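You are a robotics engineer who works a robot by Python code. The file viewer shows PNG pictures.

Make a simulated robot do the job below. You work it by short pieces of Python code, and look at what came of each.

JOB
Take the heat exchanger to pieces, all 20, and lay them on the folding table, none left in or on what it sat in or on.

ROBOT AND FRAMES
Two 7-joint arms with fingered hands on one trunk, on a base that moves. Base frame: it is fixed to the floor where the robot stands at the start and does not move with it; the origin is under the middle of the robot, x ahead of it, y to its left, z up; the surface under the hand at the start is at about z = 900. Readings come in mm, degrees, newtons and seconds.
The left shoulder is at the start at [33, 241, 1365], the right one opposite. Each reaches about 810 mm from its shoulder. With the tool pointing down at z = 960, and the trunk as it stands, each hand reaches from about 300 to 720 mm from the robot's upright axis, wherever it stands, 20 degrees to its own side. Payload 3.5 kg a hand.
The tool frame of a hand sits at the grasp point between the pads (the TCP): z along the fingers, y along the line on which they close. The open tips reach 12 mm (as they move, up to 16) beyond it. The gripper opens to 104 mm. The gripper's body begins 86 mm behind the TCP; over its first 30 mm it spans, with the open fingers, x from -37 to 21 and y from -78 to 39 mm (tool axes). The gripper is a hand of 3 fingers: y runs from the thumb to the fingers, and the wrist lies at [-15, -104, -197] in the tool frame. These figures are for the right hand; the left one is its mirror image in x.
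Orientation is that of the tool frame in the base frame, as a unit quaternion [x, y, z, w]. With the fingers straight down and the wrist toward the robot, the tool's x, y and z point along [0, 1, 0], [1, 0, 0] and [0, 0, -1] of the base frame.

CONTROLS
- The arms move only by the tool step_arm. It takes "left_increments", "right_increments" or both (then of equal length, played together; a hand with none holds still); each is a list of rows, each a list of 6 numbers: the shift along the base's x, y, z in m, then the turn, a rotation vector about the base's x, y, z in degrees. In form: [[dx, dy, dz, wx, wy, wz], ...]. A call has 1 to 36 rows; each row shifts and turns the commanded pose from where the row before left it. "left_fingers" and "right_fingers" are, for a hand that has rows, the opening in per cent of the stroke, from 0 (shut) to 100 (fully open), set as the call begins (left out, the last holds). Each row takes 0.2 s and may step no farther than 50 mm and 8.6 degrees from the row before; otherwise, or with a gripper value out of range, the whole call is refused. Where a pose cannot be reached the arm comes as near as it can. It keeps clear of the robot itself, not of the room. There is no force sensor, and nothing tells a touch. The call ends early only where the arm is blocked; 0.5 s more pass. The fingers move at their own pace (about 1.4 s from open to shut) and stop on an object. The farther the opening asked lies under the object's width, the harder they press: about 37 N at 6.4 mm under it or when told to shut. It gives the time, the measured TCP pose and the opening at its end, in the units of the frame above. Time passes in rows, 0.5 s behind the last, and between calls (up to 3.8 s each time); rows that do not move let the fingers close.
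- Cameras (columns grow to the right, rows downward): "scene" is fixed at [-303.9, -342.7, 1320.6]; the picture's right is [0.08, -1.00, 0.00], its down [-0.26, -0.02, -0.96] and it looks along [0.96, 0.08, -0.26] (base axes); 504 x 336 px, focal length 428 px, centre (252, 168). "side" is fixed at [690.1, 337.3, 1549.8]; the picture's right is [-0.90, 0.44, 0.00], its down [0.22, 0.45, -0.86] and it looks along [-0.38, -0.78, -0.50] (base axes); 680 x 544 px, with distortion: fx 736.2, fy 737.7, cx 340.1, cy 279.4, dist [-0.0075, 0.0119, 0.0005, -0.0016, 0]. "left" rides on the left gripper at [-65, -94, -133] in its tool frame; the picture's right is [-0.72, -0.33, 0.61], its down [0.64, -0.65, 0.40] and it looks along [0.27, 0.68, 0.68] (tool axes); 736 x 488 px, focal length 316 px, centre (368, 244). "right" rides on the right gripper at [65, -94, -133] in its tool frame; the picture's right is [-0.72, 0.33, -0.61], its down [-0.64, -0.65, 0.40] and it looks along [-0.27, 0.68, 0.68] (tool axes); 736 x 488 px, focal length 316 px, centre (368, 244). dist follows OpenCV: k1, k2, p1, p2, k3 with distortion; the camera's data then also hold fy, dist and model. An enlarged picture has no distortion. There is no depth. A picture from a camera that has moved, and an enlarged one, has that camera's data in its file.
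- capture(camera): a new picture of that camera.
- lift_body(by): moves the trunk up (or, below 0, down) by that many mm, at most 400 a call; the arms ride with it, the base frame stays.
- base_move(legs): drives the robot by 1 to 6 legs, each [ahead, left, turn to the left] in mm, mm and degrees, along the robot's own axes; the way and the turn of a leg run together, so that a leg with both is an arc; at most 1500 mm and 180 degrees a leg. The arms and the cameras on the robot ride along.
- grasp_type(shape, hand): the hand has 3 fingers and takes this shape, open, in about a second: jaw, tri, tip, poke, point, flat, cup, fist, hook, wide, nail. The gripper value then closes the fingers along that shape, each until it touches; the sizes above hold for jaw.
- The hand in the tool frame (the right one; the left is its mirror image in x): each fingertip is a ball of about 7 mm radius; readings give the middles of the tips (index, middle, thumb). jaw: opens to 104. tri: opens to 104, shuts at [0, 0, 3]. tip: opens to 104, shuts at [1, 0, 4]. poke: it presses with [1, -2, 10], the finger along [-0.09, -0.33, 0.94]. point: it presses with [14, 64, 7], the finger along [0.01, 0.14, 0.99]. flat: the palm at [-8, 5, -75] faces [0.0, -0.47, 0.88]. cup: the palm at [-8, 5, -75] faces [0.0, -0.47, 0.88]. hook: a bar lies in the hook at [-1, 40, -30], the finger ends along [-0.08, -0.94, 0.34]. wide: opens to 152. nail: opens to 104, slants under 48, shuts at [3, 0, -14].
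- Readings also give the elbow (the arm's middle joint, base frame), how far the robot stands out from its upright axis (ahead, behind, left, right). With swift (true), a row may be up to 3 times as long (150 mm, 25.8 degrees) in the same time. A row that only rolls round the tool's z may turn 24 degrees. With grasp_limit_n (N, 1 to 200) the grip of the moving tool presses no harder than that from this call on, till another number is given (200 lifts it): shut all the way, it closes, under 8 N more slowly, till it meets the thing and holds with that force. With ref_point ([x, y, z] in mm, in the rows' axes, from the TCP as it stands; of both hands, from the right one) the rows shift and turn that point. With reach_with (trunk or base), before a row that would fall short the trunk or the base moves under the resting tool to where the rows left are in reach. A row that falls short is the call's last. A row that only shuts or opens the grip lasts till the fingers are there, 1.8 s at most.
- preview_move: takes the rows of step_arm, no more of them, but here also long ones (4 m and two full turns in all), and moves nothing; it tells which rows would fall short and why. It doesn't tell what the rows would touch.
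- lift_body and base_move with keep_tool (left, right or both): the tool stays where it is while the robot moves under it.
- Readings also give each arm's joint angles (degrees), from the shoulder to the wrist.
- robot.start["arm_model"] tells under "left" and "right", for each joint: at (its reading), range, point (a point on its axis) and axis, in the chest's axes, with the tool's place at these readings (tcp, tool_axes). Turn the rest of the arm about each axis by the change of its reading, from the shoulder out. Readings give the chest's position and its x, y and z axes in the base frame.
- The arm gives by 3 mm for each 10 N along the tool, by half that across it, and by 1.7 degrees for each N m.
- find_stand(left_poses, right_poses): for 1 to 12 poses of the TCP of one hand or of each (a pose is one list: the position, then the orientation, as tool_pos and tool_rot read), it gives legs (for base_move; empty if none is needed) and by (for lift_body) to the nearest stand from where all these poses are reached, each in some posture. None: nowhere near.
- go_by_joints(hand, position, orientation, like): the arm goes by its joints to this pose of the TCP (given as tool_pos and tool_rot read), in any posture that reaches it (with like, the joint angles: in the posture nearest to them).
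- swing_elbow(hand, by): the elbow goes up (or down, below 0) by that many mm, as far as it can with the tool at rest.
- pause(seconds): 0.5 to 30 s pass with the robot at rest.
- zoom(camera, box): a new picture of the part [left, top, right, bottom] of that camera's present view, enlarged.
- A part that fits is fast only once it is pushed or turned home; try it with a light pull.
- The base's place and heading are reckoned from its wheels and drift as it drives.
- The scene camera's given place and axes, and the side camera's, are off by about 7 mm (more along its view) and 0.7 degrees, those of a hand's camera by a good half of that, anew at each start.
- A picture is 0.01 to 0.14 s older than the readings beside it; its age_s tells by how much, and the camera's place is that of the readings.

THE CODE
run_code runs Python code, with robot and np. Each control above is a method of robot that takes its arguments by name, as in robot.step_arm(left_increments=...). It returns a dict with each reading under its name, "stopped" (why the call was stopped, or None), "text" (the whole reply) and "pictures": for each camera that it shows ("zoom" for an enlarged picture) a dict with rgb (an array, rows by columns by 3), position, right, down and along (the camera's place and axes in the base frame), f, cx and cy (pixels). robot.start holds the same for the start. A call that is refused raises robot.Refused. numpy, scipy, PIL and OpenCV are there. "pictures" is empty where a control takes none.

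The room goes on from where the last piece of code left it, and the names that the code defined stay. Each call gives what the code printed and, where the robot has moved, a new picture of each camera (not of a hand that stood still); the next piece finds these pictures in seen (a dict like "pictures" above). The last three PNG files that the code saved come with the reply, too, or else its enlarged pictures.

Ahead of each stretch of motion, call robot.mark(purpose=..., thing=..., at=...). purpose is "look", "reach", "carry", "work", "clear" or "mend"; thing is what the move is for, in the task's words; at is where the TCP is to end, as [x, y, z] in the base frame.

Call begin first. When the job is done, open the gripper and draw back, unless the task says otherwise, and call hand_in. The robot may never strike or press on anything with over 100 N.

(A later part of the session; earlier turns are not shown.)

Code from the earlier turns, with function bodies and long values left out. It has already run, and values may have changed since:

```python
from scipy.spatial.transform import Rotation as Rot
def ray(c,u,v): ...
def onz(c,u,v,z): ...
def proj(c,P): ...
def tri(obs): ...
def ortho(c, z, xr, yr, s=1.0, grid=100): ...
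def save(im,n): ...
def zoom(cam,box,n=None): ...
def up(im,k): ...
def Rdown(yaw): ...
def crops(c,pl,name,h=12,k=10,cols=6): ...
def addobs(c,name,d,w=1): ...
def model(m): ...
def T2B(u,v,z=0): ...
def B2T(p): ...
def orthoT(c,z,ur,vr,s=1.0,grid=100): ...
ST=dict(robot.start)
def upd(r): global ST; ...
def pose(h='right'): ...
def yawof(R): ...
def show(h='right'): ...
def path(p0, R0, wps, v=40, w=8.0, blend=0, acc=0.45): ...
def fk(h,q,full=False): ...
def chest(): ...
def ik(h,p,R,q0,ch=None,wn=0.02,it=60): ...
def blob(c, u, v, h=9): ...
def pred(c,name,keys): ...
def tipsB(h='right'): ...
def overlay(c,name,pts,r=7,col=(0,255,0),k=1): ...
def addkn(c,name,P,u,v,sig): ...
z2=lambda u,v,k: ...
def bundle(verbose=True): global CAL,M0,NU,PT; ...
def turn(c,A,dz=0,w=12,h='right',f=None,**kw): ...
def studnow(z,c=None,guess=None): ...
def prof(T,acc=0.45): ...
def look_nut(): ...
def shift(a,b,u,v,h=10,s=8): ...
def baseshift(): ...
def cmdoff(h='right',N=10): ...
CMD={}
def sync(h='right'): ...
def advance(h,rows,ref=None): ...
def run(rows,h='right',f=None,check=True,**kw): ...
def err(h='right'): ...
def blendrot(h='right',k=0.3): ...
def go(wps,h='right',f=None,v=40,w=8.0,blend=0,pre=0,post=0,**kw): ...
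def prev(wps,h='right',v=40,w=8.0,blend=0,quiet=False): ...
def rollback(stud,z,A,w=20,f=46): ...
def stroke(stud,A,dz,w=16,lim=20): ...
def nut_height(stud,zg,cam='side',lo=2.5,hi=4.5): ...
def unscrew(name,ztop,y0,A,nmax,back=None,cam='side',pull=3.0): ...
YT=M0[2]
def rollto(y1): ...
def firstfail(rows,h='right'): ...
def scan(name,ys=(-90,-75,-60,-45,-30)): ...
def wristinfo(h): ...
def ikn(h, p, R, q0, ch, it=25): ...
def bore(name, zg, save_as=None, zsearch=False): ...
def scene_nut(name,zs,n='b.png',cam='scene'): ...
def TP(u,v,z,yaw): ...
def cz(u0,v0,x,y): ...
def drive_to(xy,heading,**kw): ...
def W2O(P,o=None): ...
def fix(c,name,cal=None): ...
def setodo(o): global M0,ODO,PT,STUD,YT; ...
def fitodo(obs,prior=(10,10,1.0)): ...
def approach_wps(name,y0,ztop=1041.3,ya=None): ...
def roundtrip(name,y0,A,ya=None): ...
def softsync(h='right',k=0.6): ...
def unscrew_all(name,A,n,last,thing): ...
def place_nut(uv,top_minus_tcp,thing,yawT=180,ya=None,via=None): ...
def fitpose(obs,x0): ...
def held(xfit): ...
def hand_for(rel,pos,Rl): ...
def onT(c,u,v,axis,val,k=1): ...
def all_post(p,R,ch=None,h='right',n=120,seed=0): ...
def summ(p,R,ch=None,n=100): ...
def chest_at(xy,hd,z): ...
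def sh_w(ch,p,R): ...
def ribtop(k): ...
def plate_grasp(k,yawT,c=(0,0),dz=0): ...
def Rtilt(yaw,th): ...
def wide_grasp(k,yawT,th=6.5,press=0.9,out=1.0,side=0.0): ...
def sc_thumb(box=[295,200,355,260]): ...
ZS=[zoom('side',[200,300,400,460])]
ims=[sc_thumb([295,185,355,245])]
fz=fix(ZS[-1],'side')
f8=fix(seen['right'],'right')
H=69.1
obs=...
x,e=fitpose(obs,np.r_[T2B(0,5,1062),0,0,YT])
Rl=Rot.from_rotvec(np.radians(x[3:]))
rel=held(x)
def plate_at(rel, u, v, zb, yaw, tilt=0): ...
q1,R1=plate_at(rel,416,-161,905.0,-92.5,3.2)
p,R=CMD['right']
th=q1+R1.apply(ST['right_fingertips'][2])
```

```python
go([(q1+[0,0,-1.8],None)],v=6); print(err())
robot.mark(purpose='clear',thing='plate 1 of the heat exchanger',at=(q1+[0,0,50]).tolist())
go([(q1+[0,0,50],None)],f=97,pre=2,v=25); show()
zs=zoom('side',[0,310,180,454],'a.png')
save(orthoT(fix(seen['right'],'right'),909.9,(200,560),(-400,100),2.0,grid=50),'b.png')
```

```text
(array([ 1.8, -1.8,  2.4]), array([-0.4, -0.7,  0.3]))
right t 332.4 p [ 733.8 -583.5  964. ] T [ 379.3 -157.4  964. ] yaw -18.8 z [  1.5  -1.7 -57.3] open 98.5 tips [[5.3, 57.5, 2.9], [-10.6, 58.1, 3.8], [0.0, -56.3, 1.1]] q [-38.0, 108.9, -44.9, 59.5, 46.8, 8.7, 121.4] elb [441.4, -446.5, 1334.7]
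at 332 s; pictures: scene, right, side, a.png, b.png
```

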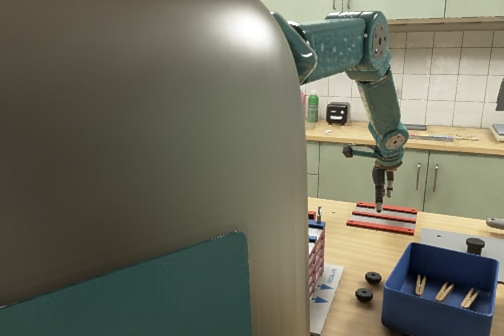

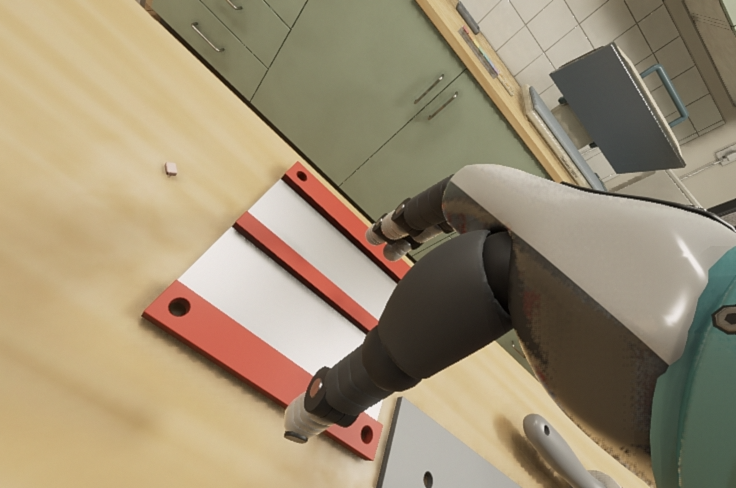

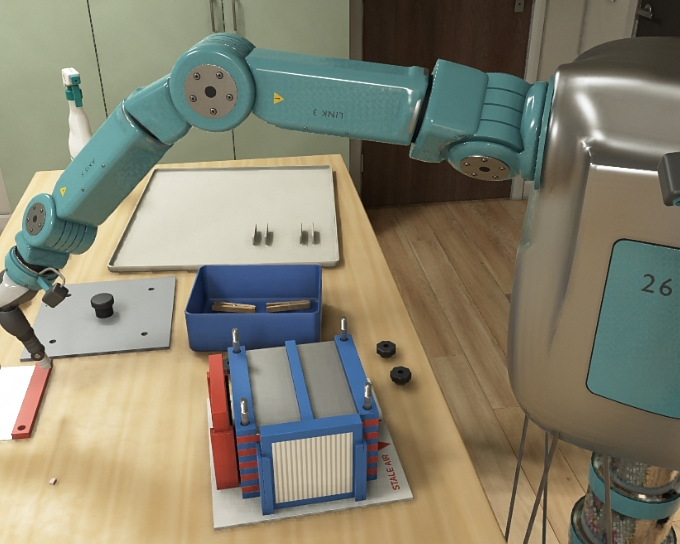

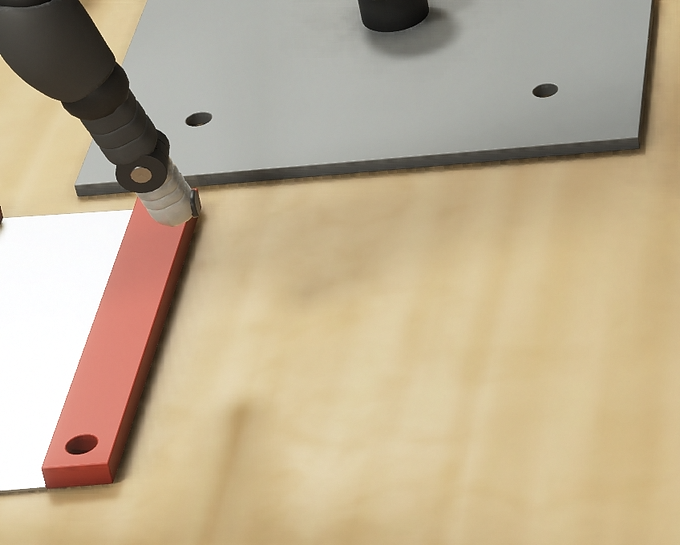

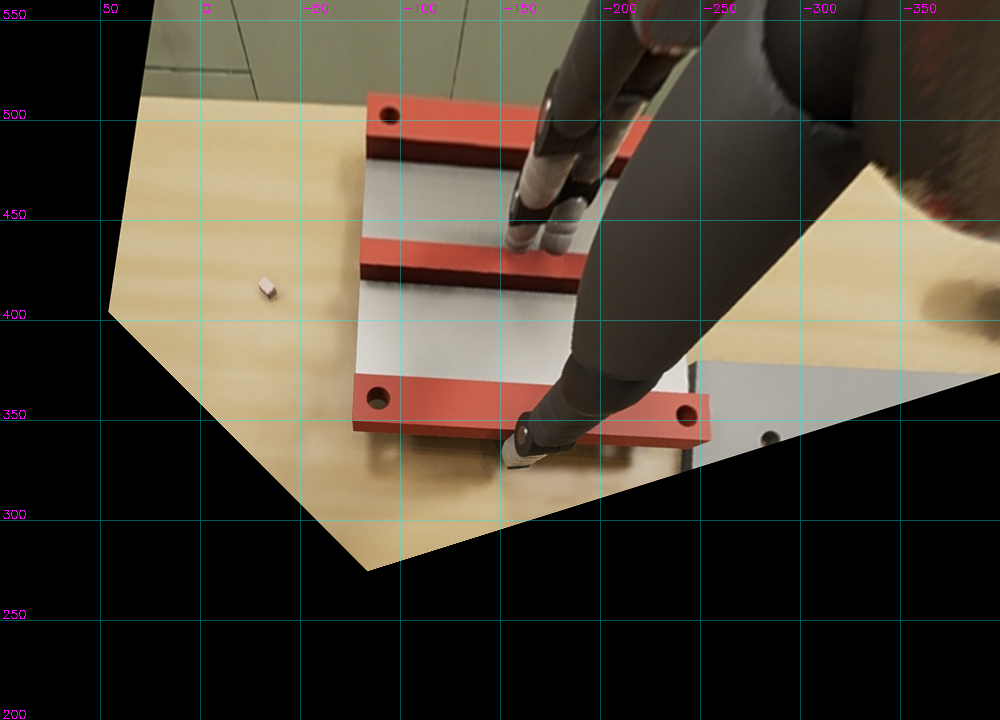

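```python
def cap(n='right'): return robot.capture(camera=n)['pictures'][n]
c10=cap(); f10=fix(c10,'right')
print('plate1 holes',[B2T(onz(f10,*uv,909.9)).round(1).tolist() for uv in [(179,306.5),(366,433.5),(301.5,176)]])
zf=zoom('side',[195,335,275,399]); zf2=zoom('side',[195,400,275,464]); save(np.hstack([zf['rgb'],zf2['rgb']]),'a.png')
def Rlean(yawT,phi): return Rdown(YT+yawT)*Rot.from_rotvec([0,np.radians(phi),0])
Rp=Rlean(90,50); print(np.array([B2T(T2B(0,0,0)+Rp.as_matrix()[:,i]*100) for i in range(3)]))
G=T2B(96,5.2,1008); zt=Rp.as_matrix()[:,2]
for phi in (45,50,55):
    Rp=Rlean(90,phi); Re=Rlean(180,phi-90); zt=Rp.as_matrix()[:,2]
    w=[(T2B(250,-80,1075),Rlean(60,phi*0.6)),(G-zt*45,Rp),(G,None),(G+[0,0,105],None),(T2B(120,260,1090),Rlean(135,phi-45)),(T2B(15,482,960),Re),(T2B(15,482,912),None)]
    print(phi,firstfail(path(*CMD['right'],w,v=70,w=14,blend=10)),len(path(*CMD['right'],w,v=70,w=14,blend=10)))
```

```text
plate1 holes [[350.4, -90.7, 909.9], [344.1, -227.4, 909.9], [490.7, -97.5, 909.9]]
[[-64.3   0.   76.6]
 [  0.  100.    0. ]
 [-76.6  -0.  -64.3]]
45 (None, '') 21
50 (None, '') 21
55 (None, '') 21
at 332 s; pictures: scene, side, a.png
```

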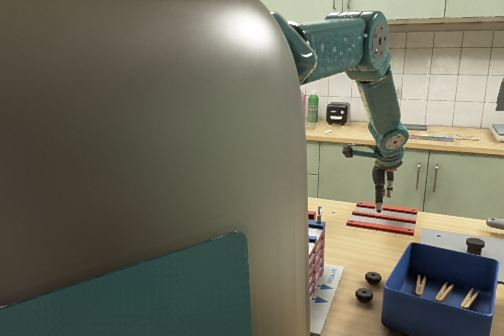

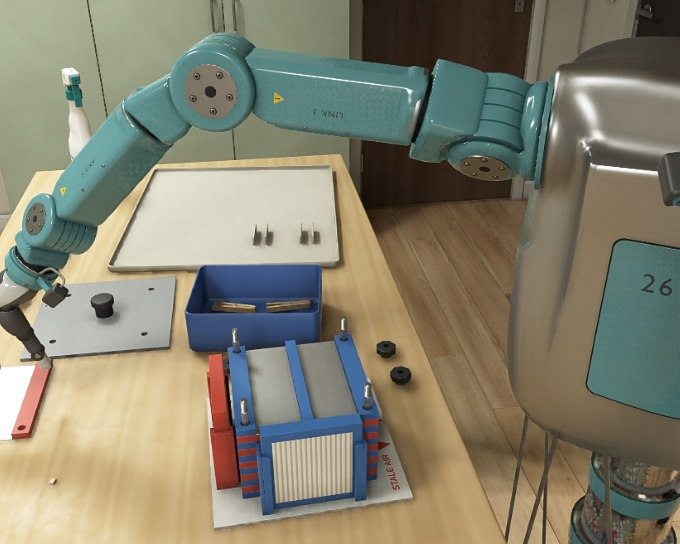

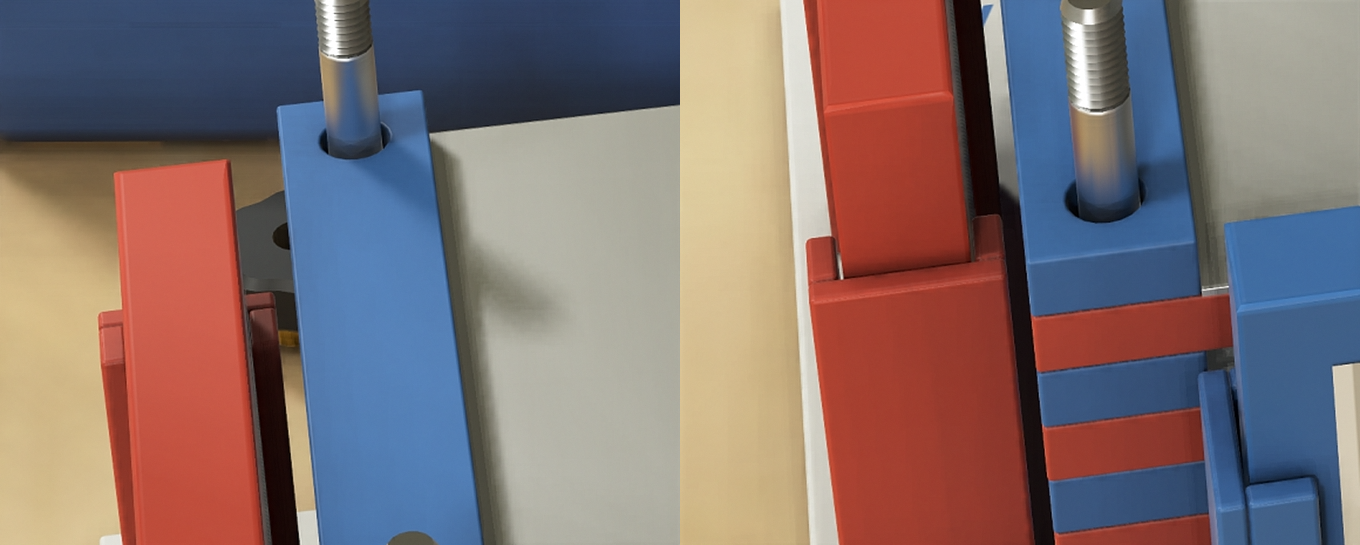

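```python
fa,fb=fix(zf,'side'),fix(zf2,'side')
for z in (1016,1017,1018): print(z,[onT(*a,2,z).round(1).tolist() for a in [(fa,115,173),(fa,230,159),(fb,146,110),(fb,274,94)]])
print('guide',onT(fb,131,297,1,65),onT(fb,324,273,1,65))
G=T2B(96,5.2,1007.5); Rp=Rlean(90,52); zt=Rp.as_matrix()[:,2]
robot.mark(purpose='reach',thing='red filter of the heat exchanger',at=G.tolist())
upd(robot.grasp_type(shape='wide',hand='right')); show()
softsync(); blendrot()
w=[(T2B(290,-100,1030),Rlean(35,18)),(G-zt*50,Rp)]
go(w,f=86,blend=20); show(); print(err())
c11=cap(); print([B2T(t).round(1).tolist() for t in tipsB()])
```

```text
1016 [[104.0, -51.5, 1016.0], [87.4, -51.7, 1016.0], [104.5, 59.1, 1016.0], [87.9, 59.1, 1016.0]]
1017 [[104.0, -50.1, 1017.0], [87.4, -50.3, 1017.0], [104.5, 60.3, 1017.0], [87.9, 60.4, 1017.0]]
1018 [[103.9, -48.6, 1018.0], [87.4, -48.8, 1018.0], [104.5, 61.5, 1018.0], [87.9, 61.6, 1018.0]]
guide [109.1  65.  989.9] [ 83.8  65.  989.6]
right t 333.3 p [ 734.7 -583.4  964.8] T [ 380.2 -157.   964.8] yaw -18.8 z [  1.5  -1.7 -57.3] open 151.6 tips [[6.2, 81.5, -14.1], [-10.6, 82.3, -12.6], [1.4, -83.4, -15.9]] q [-38.2, 109.1, -45.0, 59.5, 46.9, 8.9, 121.5] elb [440.8, -445.8, 1337.7]
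right t 336.8 p [ 544.6 -358.9 1039.1] T [ 135.     5.5 1039.1] yaw 74.0 z [-43.6  12.4 -35.1] open 130.1 tips [[5.9, 71.7, -5.0], [-11.0, 73.2, -3.7], [0.6, -73.0, -5.5]] q [2.4, 83.1, -22.1, 47.6, -27.9, 102.0, 121.1] elb [416.2, -480.2, 1245.8]
(array([-0.3,  0.4,  0.8]), array([-0.1,  0.3,  0.2]))
[[135.1, 77.2, 1046.6], [144.4, 78.7, 1032.4], [139.2, -67.5, 1043.2]]
at 337 s; pictures: scene, right, side
```

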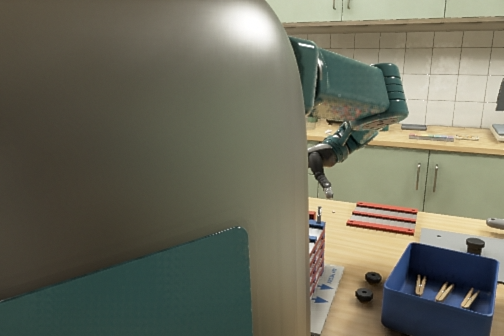

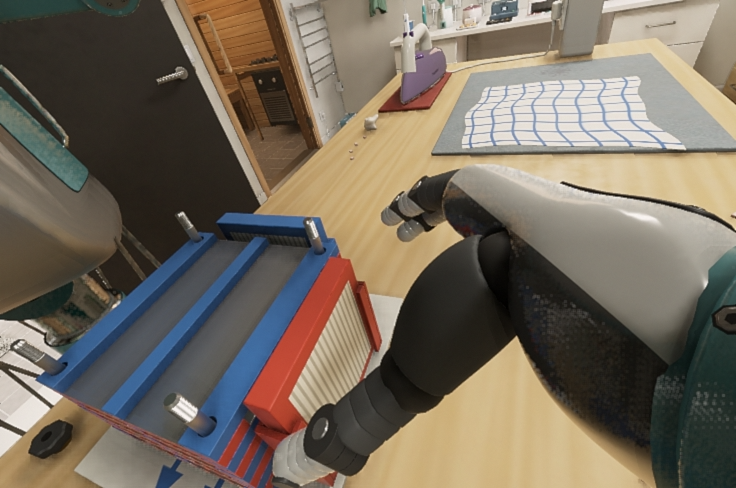

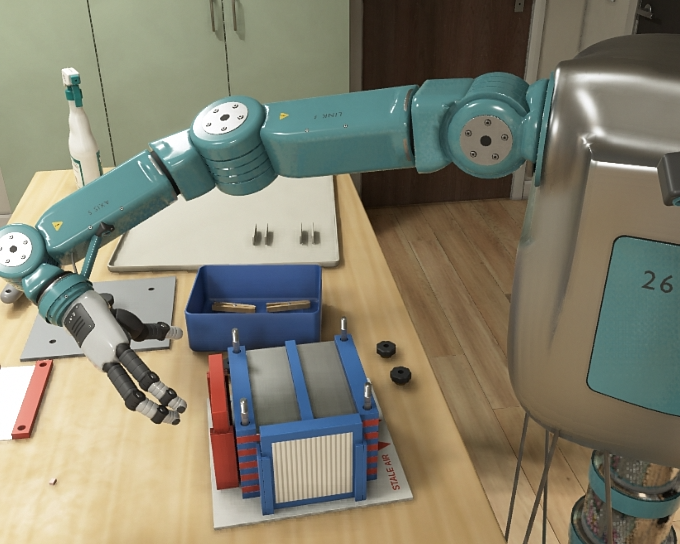

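```python
G=T2B(95.6,5.0,1008.6)
go([(G,Rp)],v=16); show()
run([[0]*6]*4,f=60,grasp_limit_n=16); show(); print(err()); print([B2T(t).round(1).tolist() for t in tipsB()])
za=zoom('side',[170,330,290,426],'a.png')
robot.mark(purpose='carry',thing='red filter of the heat exchanger',at=T2B(15,482,912).tolist())
go([(G+[0,0,20],None)],v=10); show(); print(err())
zb=zoom('side',[170,330,290,426],'b.png')
```

```text
right t 338.1 p [ 506.1 -348.  1009.8] T [  95.     5.2 1009.8] yaw 73.8 z [-43.5  12.6 -35.2] open 130.1 tips [[5.9, 71.7, -5.0], [-11.0, 73.2, -3.7], [0.6, -73.0, -5.5]] q [-16.0, 95.1, -32.8, 63.2, -3.6, 88.0, 106.3] elb [419.4, -485.3, 1293.5]
right t 339.7 p [ 508.6 -348.2 1010.9] T [  97.4    5.8 1010.9] yaw 73.6 z [-43.4  13.  -35.1] open 107.2 tips [[6.7, 63.2, 1.3], [-10.7, 60.5, 2.7], [-0.7, -62.3, -0.2]] q [-15.8, 94.9, -32.5, 62.8, -3.4, 88.5, 106.2] elb [417.1, -484.0, 1292.0]
(array([2. , 0.2, 2.3]), array([ 0.5,  0.1, -0.1]))
[[92.5, 68.9, 1015.9], [102.0, 66.3, 1001.3], [97.8, -56.5, 1010.0]]
right t 341.0 p [ 507.8 -346.9 1027.7] T [  96.3    6.8 1027.7] yaw 73.9 z [-43.3  13.1 -35.2] open 106.5 tips [[5.7, 60.8, 1.6], [-12.8, 60.9, 3.1], [-3.2, -60.8, 0.7]] q [-20.0, 100.0, -34.4, 65.5, 3.5, 88.4, 102.6] elb [425.1, -475.6, 1316.8]
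(array([ 1.2,  1.5, -0.9]), array([ 0.8, -0.1,  0.1]))
at 341 s; pictures: scene, right, side, a.png, b.png
```

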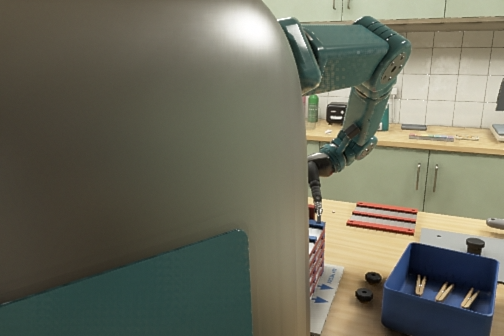

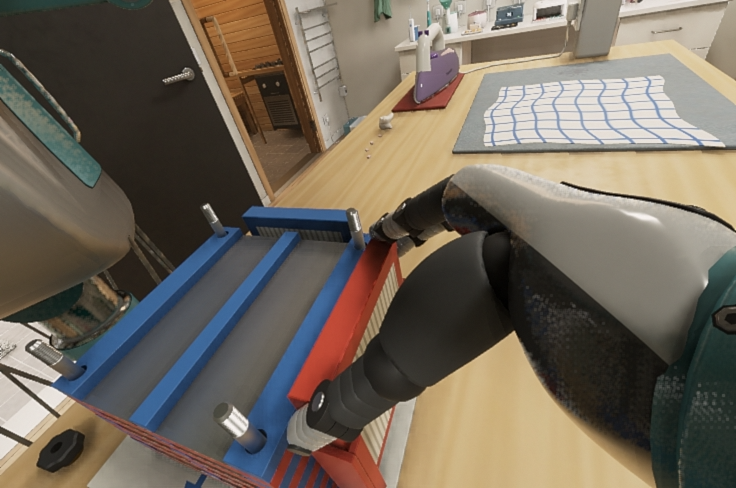

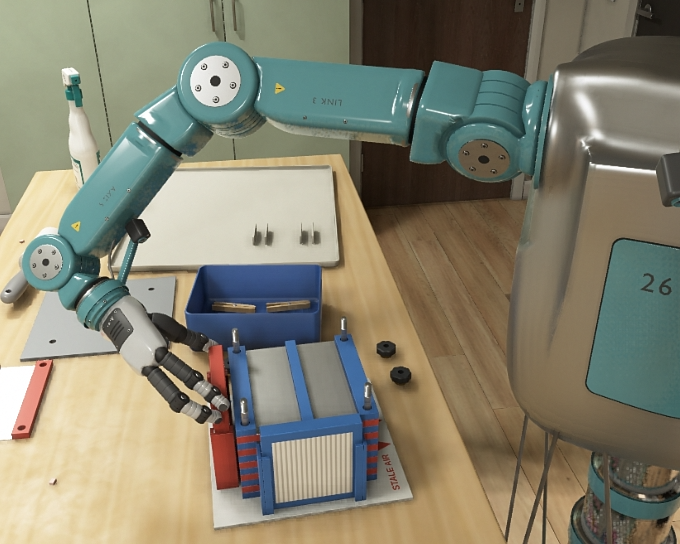

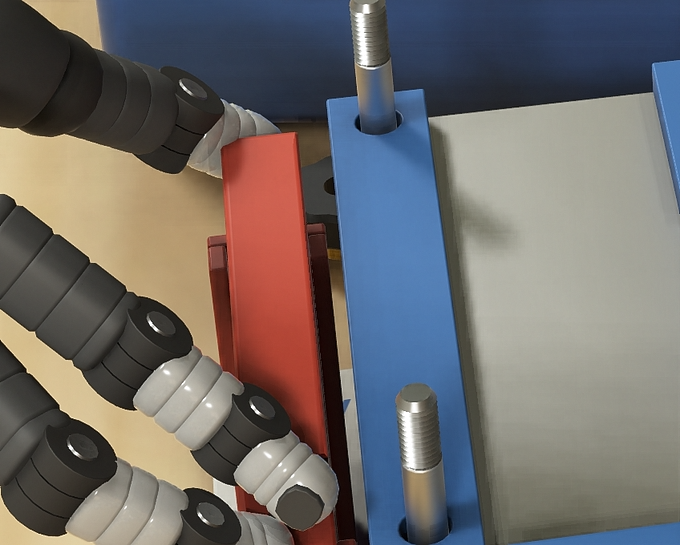

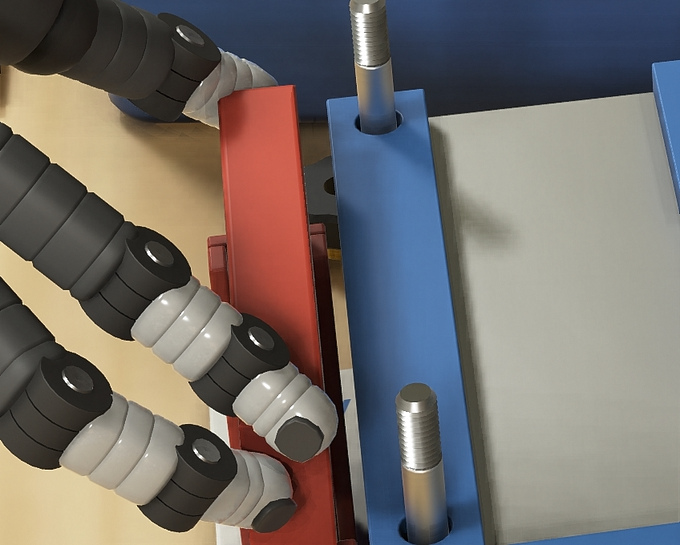

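```python
robot.mark(purpose='mend',thing='red filter: grip it lower',at=G.tolist())
run([[0]*6]*2,f=80); show(); print(err()); print([B2T(t).round(1).tolist() for t in tipsB()])
zb=zoom('side',[170,330,290,426],'b.png'); fb=fix(zb,'side')
```

```text
right t 346.3 p [ 505.5 -348.2 1029.2] T [  94.4    4.9 1029.2] yaw 74.1 z [-43.5  12.4 -35.2] open 116.3 tips [[6.3, 64.8, -0.1], [-11.8, 68.5, -1.5], [-0.8, -68.5, -2.9]] q [-20.0, 100.6, -34.6, 65.8, 3.4, 88.2, 103.0] elb [422.0, -472.4, 1318.2]
(array([-1.1,  0.2,  0.6]), array([0.1, 0.1, 0.3]))
[[90.3, 69.7, 1034.3], [102.5, 73.4, 1020.9], [97.6, -63.6, 1030.3]]
at 346 s; pictures: scene, right, side, b.png
```

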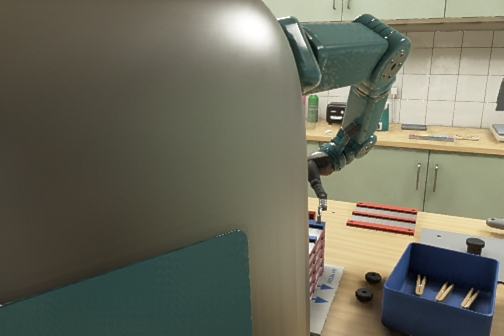

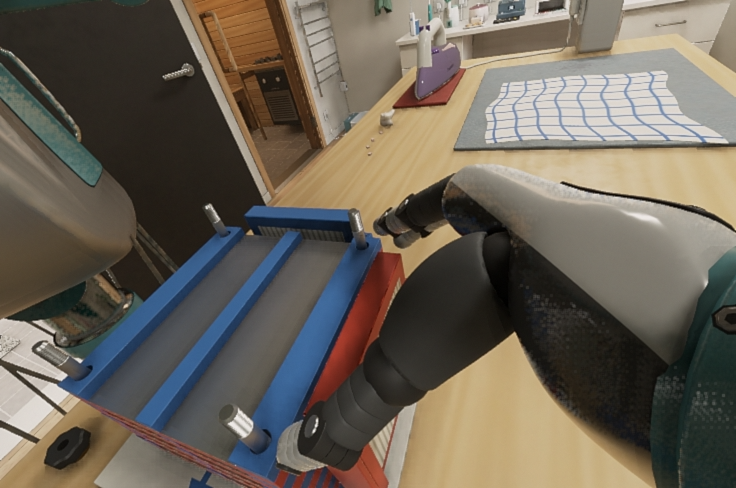

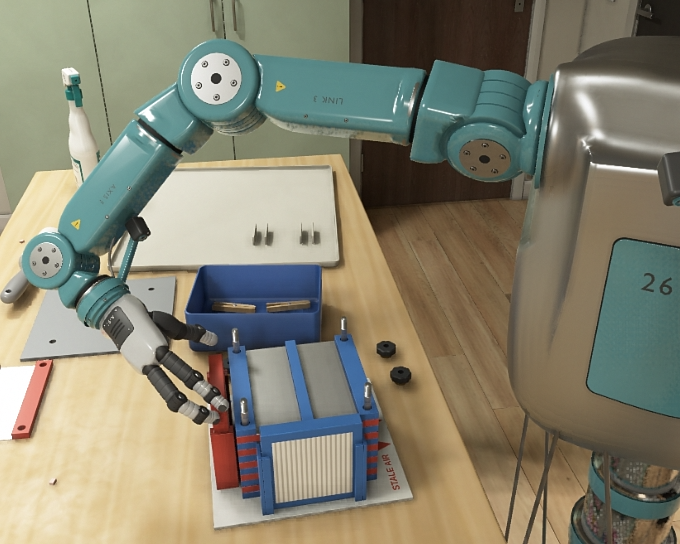

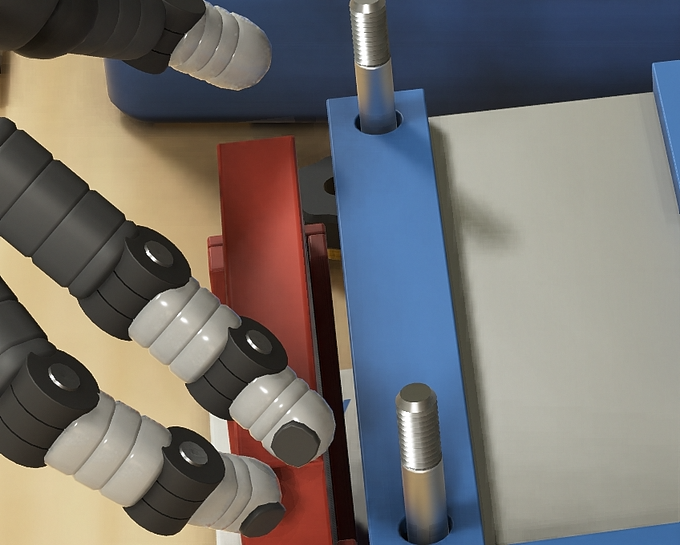

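```python
G=T2B(96.6,5.2,1005.0)
go([(G,Rp)],v=12,f=82); show()
run([[0]*6]*3,f=66,grasp_limit_n=24); show(); print(err()); print([B2T(t).round(1).tolist() for t in tipsB()])
za=zoom('side',[170,340,290,436],'a.png')
robot.mark(purpose='carry',thing='red filter of the heat exchanger',at=T2B(15,482,912).tolist())
go([(G+[0,0,30],None)],v=10); show(); print(err()); print([B2T(t).round(1).tolist() for t in tipsB()])
zb=zoom('side',[170,330,290,426],'b.png')
```

```text
right t 347.6 p [ 506.3 -347.7 1006.6] T [  95.1    5.6 1006.6] yaw 74.2 z [-43.5  12.4 -35.2] open 120.0 tips [[6.8, 70.2, -2.2], [-11.2, 69.8, -3.6], [0.5, -69.6, -3.6]] q [-21.1, 93.5, -26.0, 62.0, -5.5, 88.4, 106.9] elb [417.5, -486.9, 1285.6]
right t 348.9 p [ 506.7 -351.1 1005.5] T [  96.4    2.4 1005.5] yaw 74.3 z [-43.5  12.3 -35.2] open 114.0 tips [[6.3, 64.2, -2.1], [-10.6, 62.7, 1.5], [-0.6, -58.0, 2.3]] q [-21.2, 93.4, -26.1, 61.7, -5.6, 88.7, 106.8] elb [417.5, -486.9, 1285.6]
(array([-1. , -2.6,  0.5]), array([0. , 0.1, 0.5]))
[[93.7, 66.6, 1011.7], [101.2, 65.2, 996.2], [95.4, -55.6, 1003.6]]
right t 350.2 p [ 508.  -350.1 1034.9] T [  97.4    3.8 1034.9] yaw 74.3 z [-43.5  12.1 -35.3] open 113.5 tips [[4.5, 64.0, -2.1], [-12.4, 62.6, 2.3], [-0.6, -58.0, 2.3]] q [-19.9, 101.4, -35.1, 65.8, 3.8, 88.8, 102.9] elb [425.8, -472.1, 1323.8]
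(array([ 0.3, -1.6, -0.1]), array([-0.1,  0. ,  0.5]))
[[95.7, 67.8, 1039.6], [102.6, 66.4, 1023.6], [96.5, -54.3, 1033.1]]
at 350 s; pictures: scene, right, side, a.png, b.png
```

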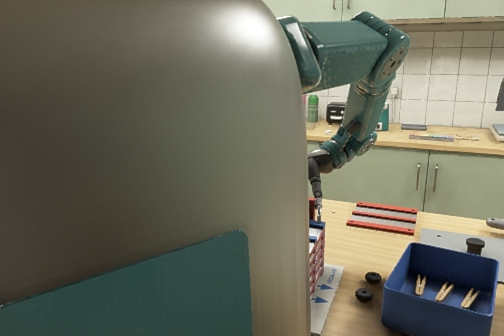

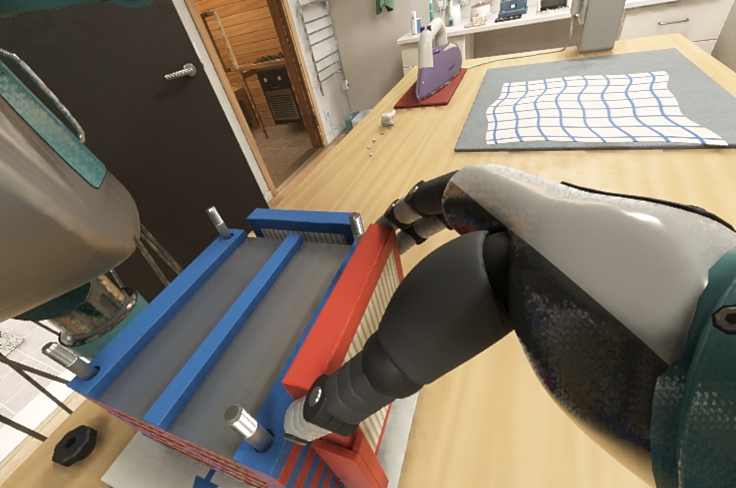

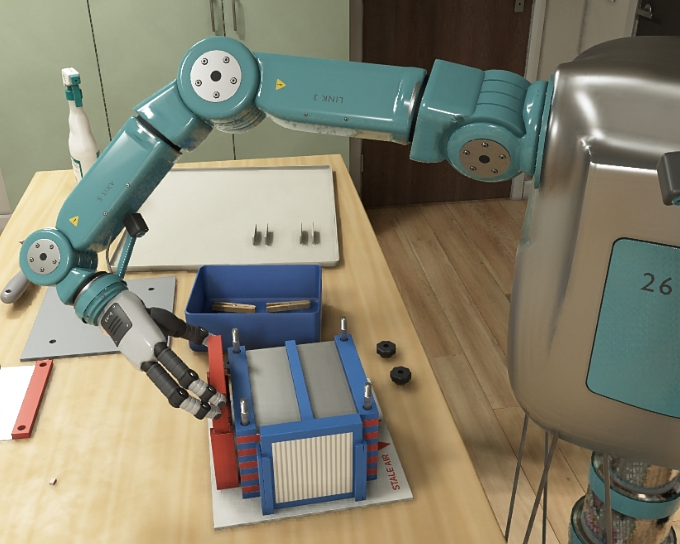

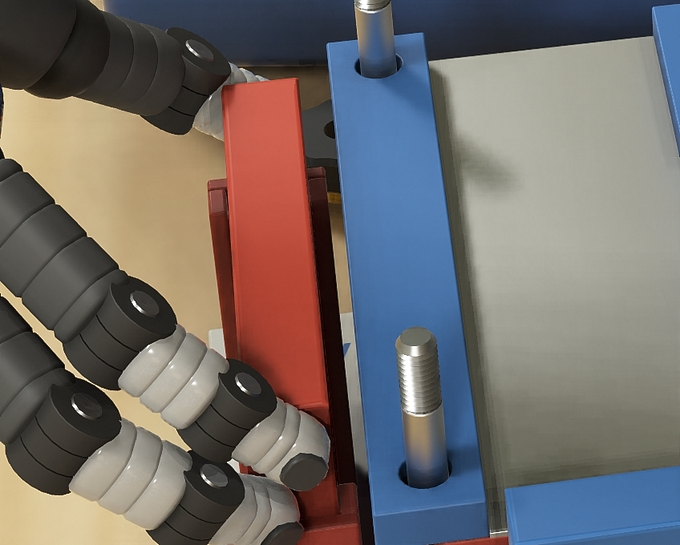

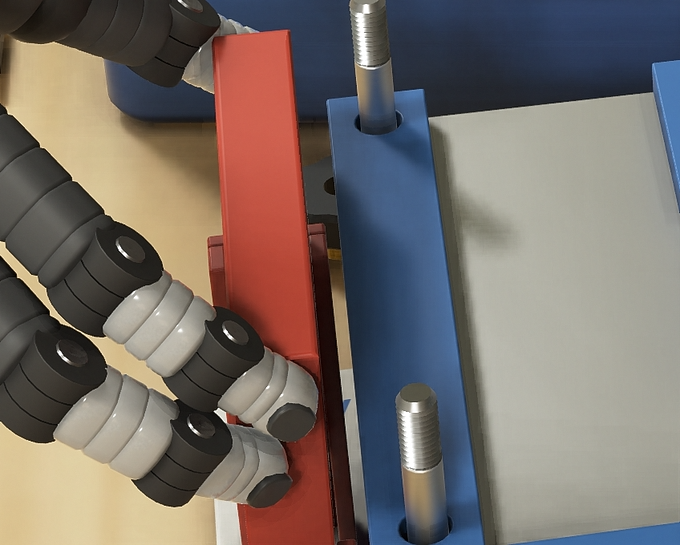

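```python
p,R=pose(); Rf=Rot.from_rotvec([0,0,np.radians(YT)]); relF=held(np.r_[T2B(97,5.2,1044-56.2),np.degrees(Rf.as_rotvec())])
def filter_flat(rel,u,v,yaw,lift=0,tilt=1.5):
    # filter frame: x = outer face normal, z = up when standing. Flat: x up, -z along heading 'yaw' (table axes)
    Rl=Rot.from_rotvec([0,0,np.radians(YT+yaw)])*Rot.from_rotvec([0,np.radians(-90+tilt),0])
    return hand_for(rel,T2B(u,v,900.4+8.4+56*np.sin(np.radians(tilt))+lift),Rl)
qf,Rf_=filter_flat(relF,14,530,87.5); print(B2T(qf),[B2T(qf+Rf_.apply(t)).round(1).tolist() for t in ST['right_fingertips']])
p,R=CMD['right']
w=[(p+[0,0,68],None,14),(p+[0,0,78],None),(T2B(150,175,1100),Rlean(115,15)),(qf+[0,0,45],Rf_),(qf+[0,0,12],None,16)]
if prev(w,v=34,w=7,blend=14):
    go(w,v=34,w=7,blend=14); show(); print(err()); print([B2T(t).round(1).tolist() for t in tipsB()])
```

```text
[ 13.4 482.9 911.9] [[-50.8, 480.9, 910.3], [-48.7, 497.1, 916.8], [71.4, 482.1, 910.9]]
27 every row is in reach
right t 357.2 p [560.  134.5 923. ] T [ 12.1 483.6 923. ] yaw 161.0 z [ 11.6  32.1 -46. ] open 104.3 tips [[5.7, 64.5, -1.1], [-10.1, 62.8, 2.0], [-0.6, -58.0, 2.3]] q [55.5, 23.7, -36.8, 43.7, -88.6, 74.0, 46.1] elb [427.8, -196.5, 1136.1]
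(array([-1. ,  1. , -0.9]), array([ 0. , -0.2, -0.2]))
[[-52.5, 481.5, 919.7], [-50.2, 496.0, 926.7], [70.1, 482.7, 922.2]]
at 357 s; pictures: scene, right, side
```

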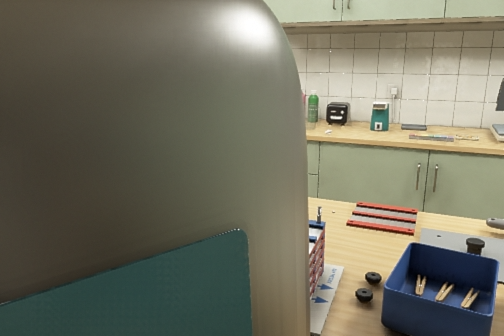

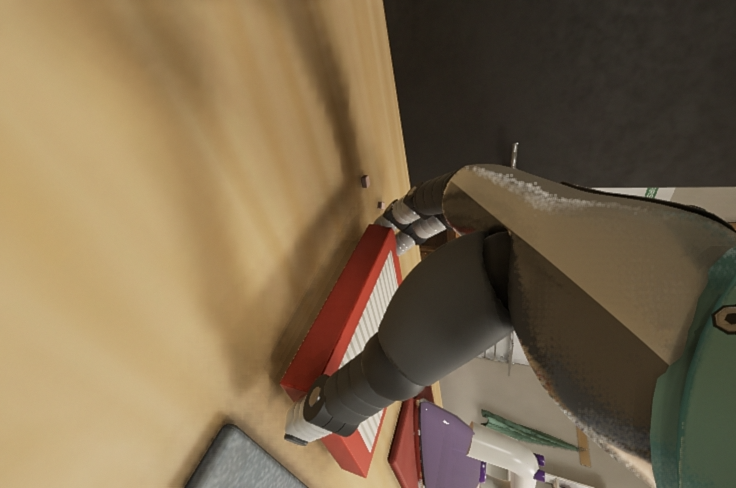

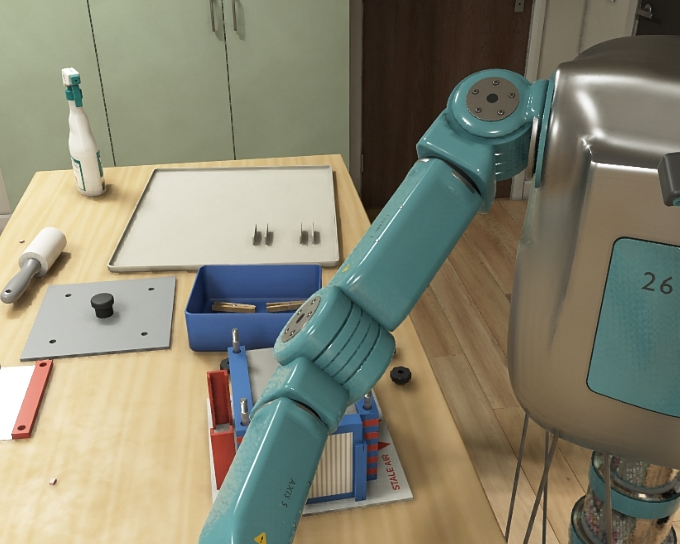

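```python
zl=zoom('left',[440,180,736,400],'a.png')
go([(qf+[0,0,-0.5],None)],v=7); print(err())
robot.mark(purpose='clear',thing='red filter of the heat exchanger',at=(qf+[0,0,60]).tolist())
zt=Rf_.as_matrix()[:,2]
go([(qf+[0,0,45]-zt*25,None)],f=80,pre=2,v=25); show()
zl=zoom('left',[440,180,736,400],'b.png')
```

```text
(array([-0.4,  0.6,  1.6]), array([ 0. , -0.2, -0.2]))
right t 361.5 p [555.7 119.8 978.6] T [ 12.1 468.3 978.6] yaw 161.1 z [ 11.6  32.1 -46. ] open 121.8 tips [[6.6, 67.6, -2.5], [-11.3, 67.8, -0.4], [1.3, -68.3, -2.6]] q [54.2, 30.8, -36.5, 60.0, -87.6, 76.4, 57.8] elb [441.6, -228.5, 1141.4]
at 361 s; pictures: scene, right, side, a.png, b.png
```

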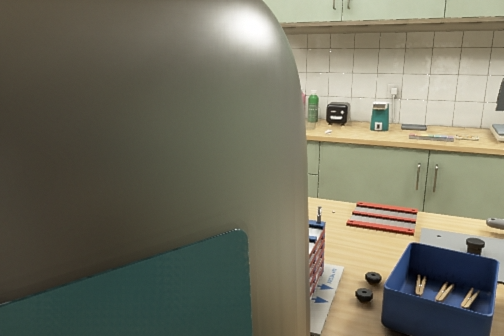

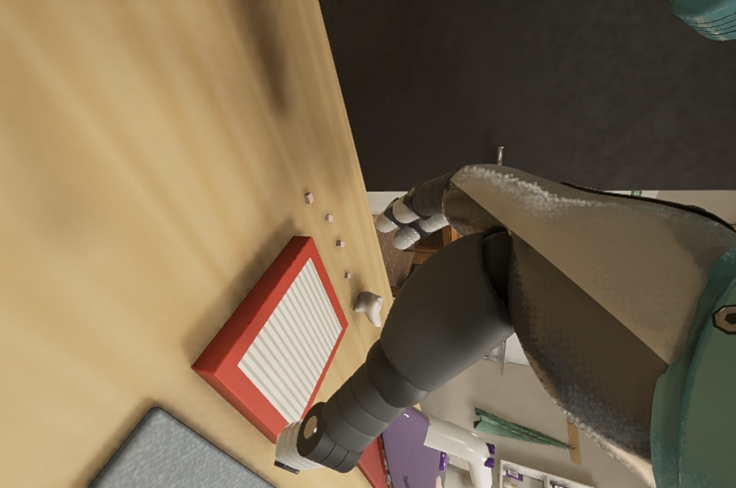

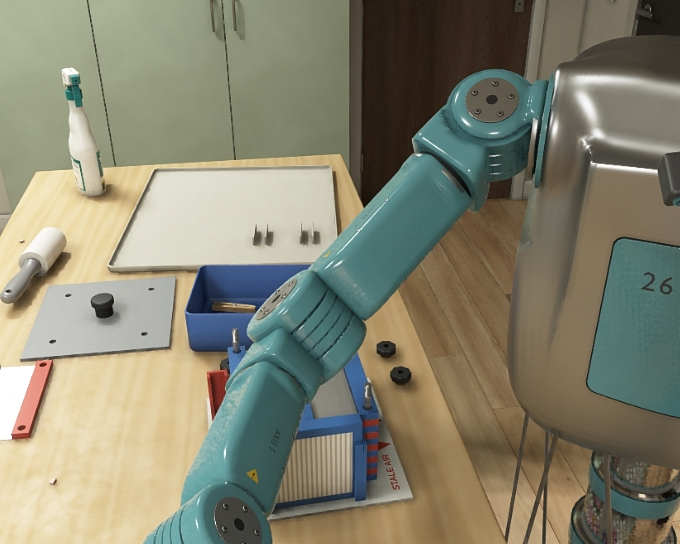

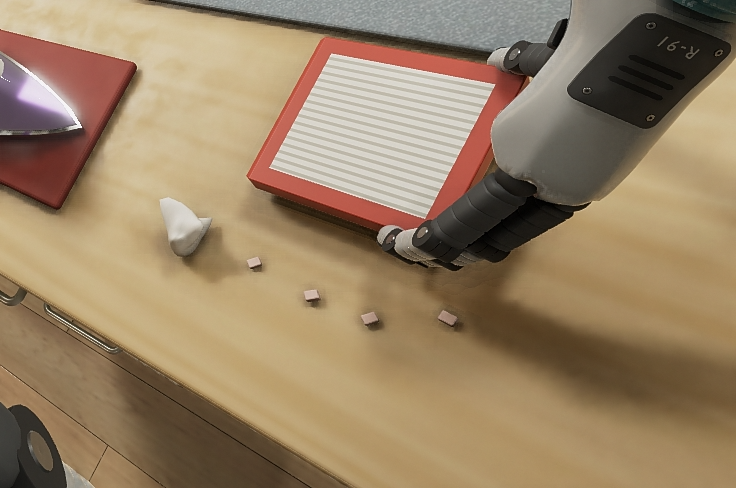

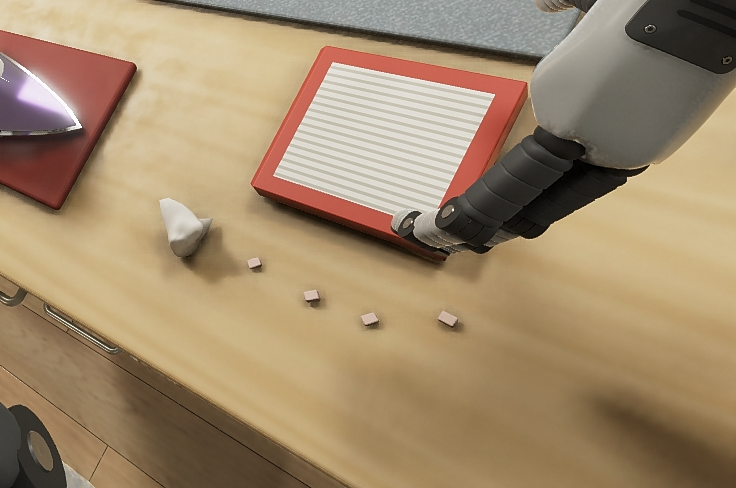

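```python
fl=fix(zl,'left')
print('F1',[B2T(onz(fl,*uv,917.2)).round(1).tolist() for uv in [(324,46),(527,82),(251,182)]])
f12=fix(seen['right'],'right'); print([B2T(onz(f12,*uv,917.2)).round(1).tolist() for uv in [(216,374),(313,237),(348,324)]])
z=zoom('scene',[335,190,425,250]); save(up(z['rgb'],2),'a.png')
G=T2B(0.0,5.2+96.3,1005.3)
for phi in (45,52):
    Rp=Rlean(180,phi); zt=Rp.as_matrix()[:,2]; Re=Rlean(177.5,phi-88.5)
    w=[(T2B(20,330,1050),Rlean(180,0)),(G-zt*45,Rp),(G,None),(G+[0,0,105],None),(T2B(-40,260,1100),Rlean(180,phi-45)),(T2B(-120,484,957),Re),(T2B(-120,484,912),None)]
    rows=path(*CMD['right'],w,v=60,w=12,blend=10); print(phi,firstfail(rows),len(rows))
q1_=np.array(ST['right_joint angles']); ch=chest()
for P,R_ in w: 
    R2=R_ if R_ is not None else R2
    q1_,e,el=ikn('right',P,R2,q1_,ch,it=40); print(q1_.round(),round(e,1),B2T(el).round())
```

```text
F1 [[69.0, 579.8, 917.2], [65.3, 469.0, 917.2], [-38.1, 584.9, 917.2]]
[[64.1, 468.2, 917.2], [-45.1, 472.9, 917.2], [-38.9, 579.1, 917.2]]
45 (None, '') 20
52 (None, '') 21
[ 79.  46. -72.  68. -65.  97.  84.] 0.0 [  53.   74. 1242.]
[  92.   49. -118.   77.  -47.  110.  102.] 0.0 [  62.   58. 1274.]
[  89.   54. -118.   82.  -51.  107.  101.] 0.0 [  68.   31. 1262.]
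[ 107.   59. -123.   91.  -42.  114.  109.] 0.0 [  72.    6. 1319.]
[ 102.   57. -102.   94.  -48.   87.   97.] 0.0 [  71.   20. 1316.]
[ 74.  37. -90.  80. -62.  38.  71.] 0.0 [  27.  110. 1203.]
[ 66.  34. -86.  74. -63.  39.  64.] 0.0 [  13.  112. 1171.]
at 361 s; pictures: scene, side, a.png
```

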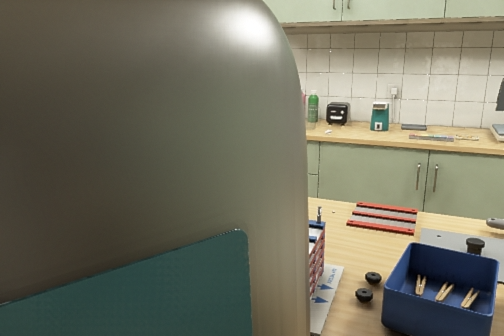

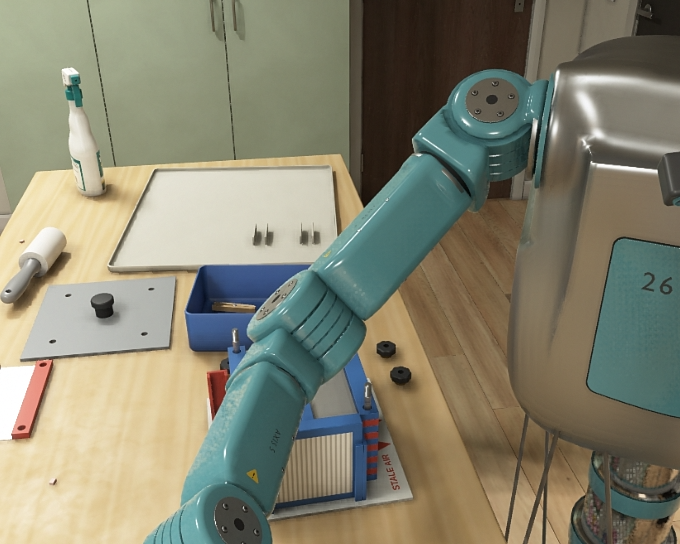

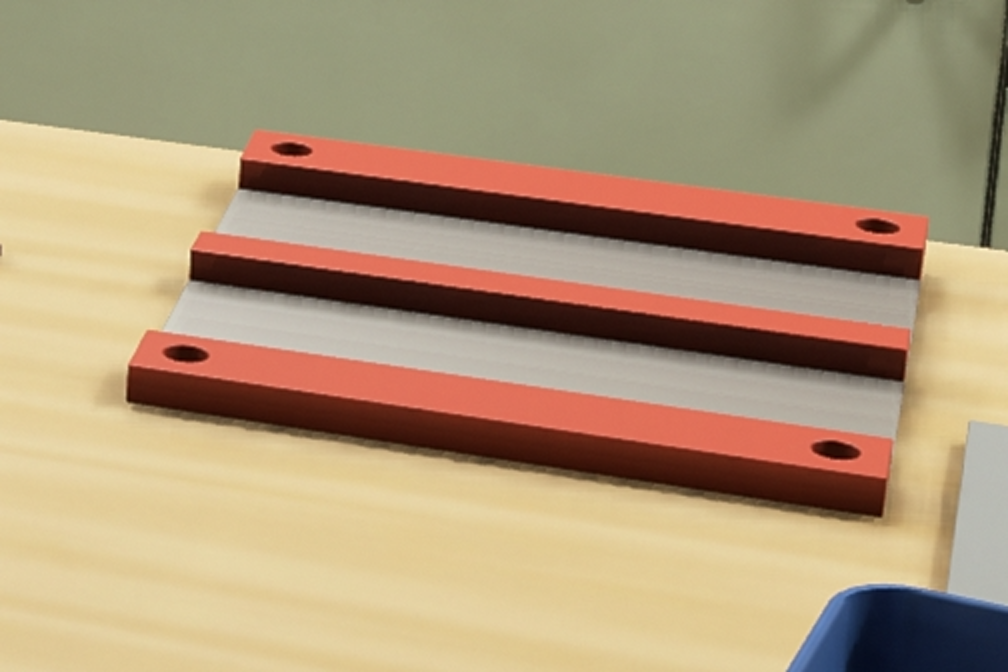

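```python
Rp=Rlean(180,52); zt=Rp.as_matrix()[:,2]
robot.mark(purpose='reach',thing='blue filter of the heat exchanger',at=G.tolist())
softsync(); blendrot()
go([(T2B(10,330,1050),Rlean(180,0)),(G-zt*40,Rp)],f=84,blend=25); show(); print(err(),B2T(ST['right_elbow']))
zb=zoom('side',[230,400,390,528],'b.png'); fb=fix(zb,'side')
```

```text
right t 364.5 p [ 450.3 -198.7 1030.7] T [  -0.3  133.  1030.7] yaw 163.9 z [-12.6 -43.4 -35.3] open 126.5 tips [[5.9, 71.0, -3.7], [-10.6, 71.1, -3.0], [0.0, -70.7, -5.3]] q [86.0, 51.6, -108.2, 77.4, -51.2, 113.2, 104.8] elb [485.7, -298.6, 1256.9]
(array([-0.3,  0.1,  0.8]), array([0. , 0.1, 0.1])) [  61.6   47.  1256.9]
at 364 s; pictures: scene, right, side, b.png
```

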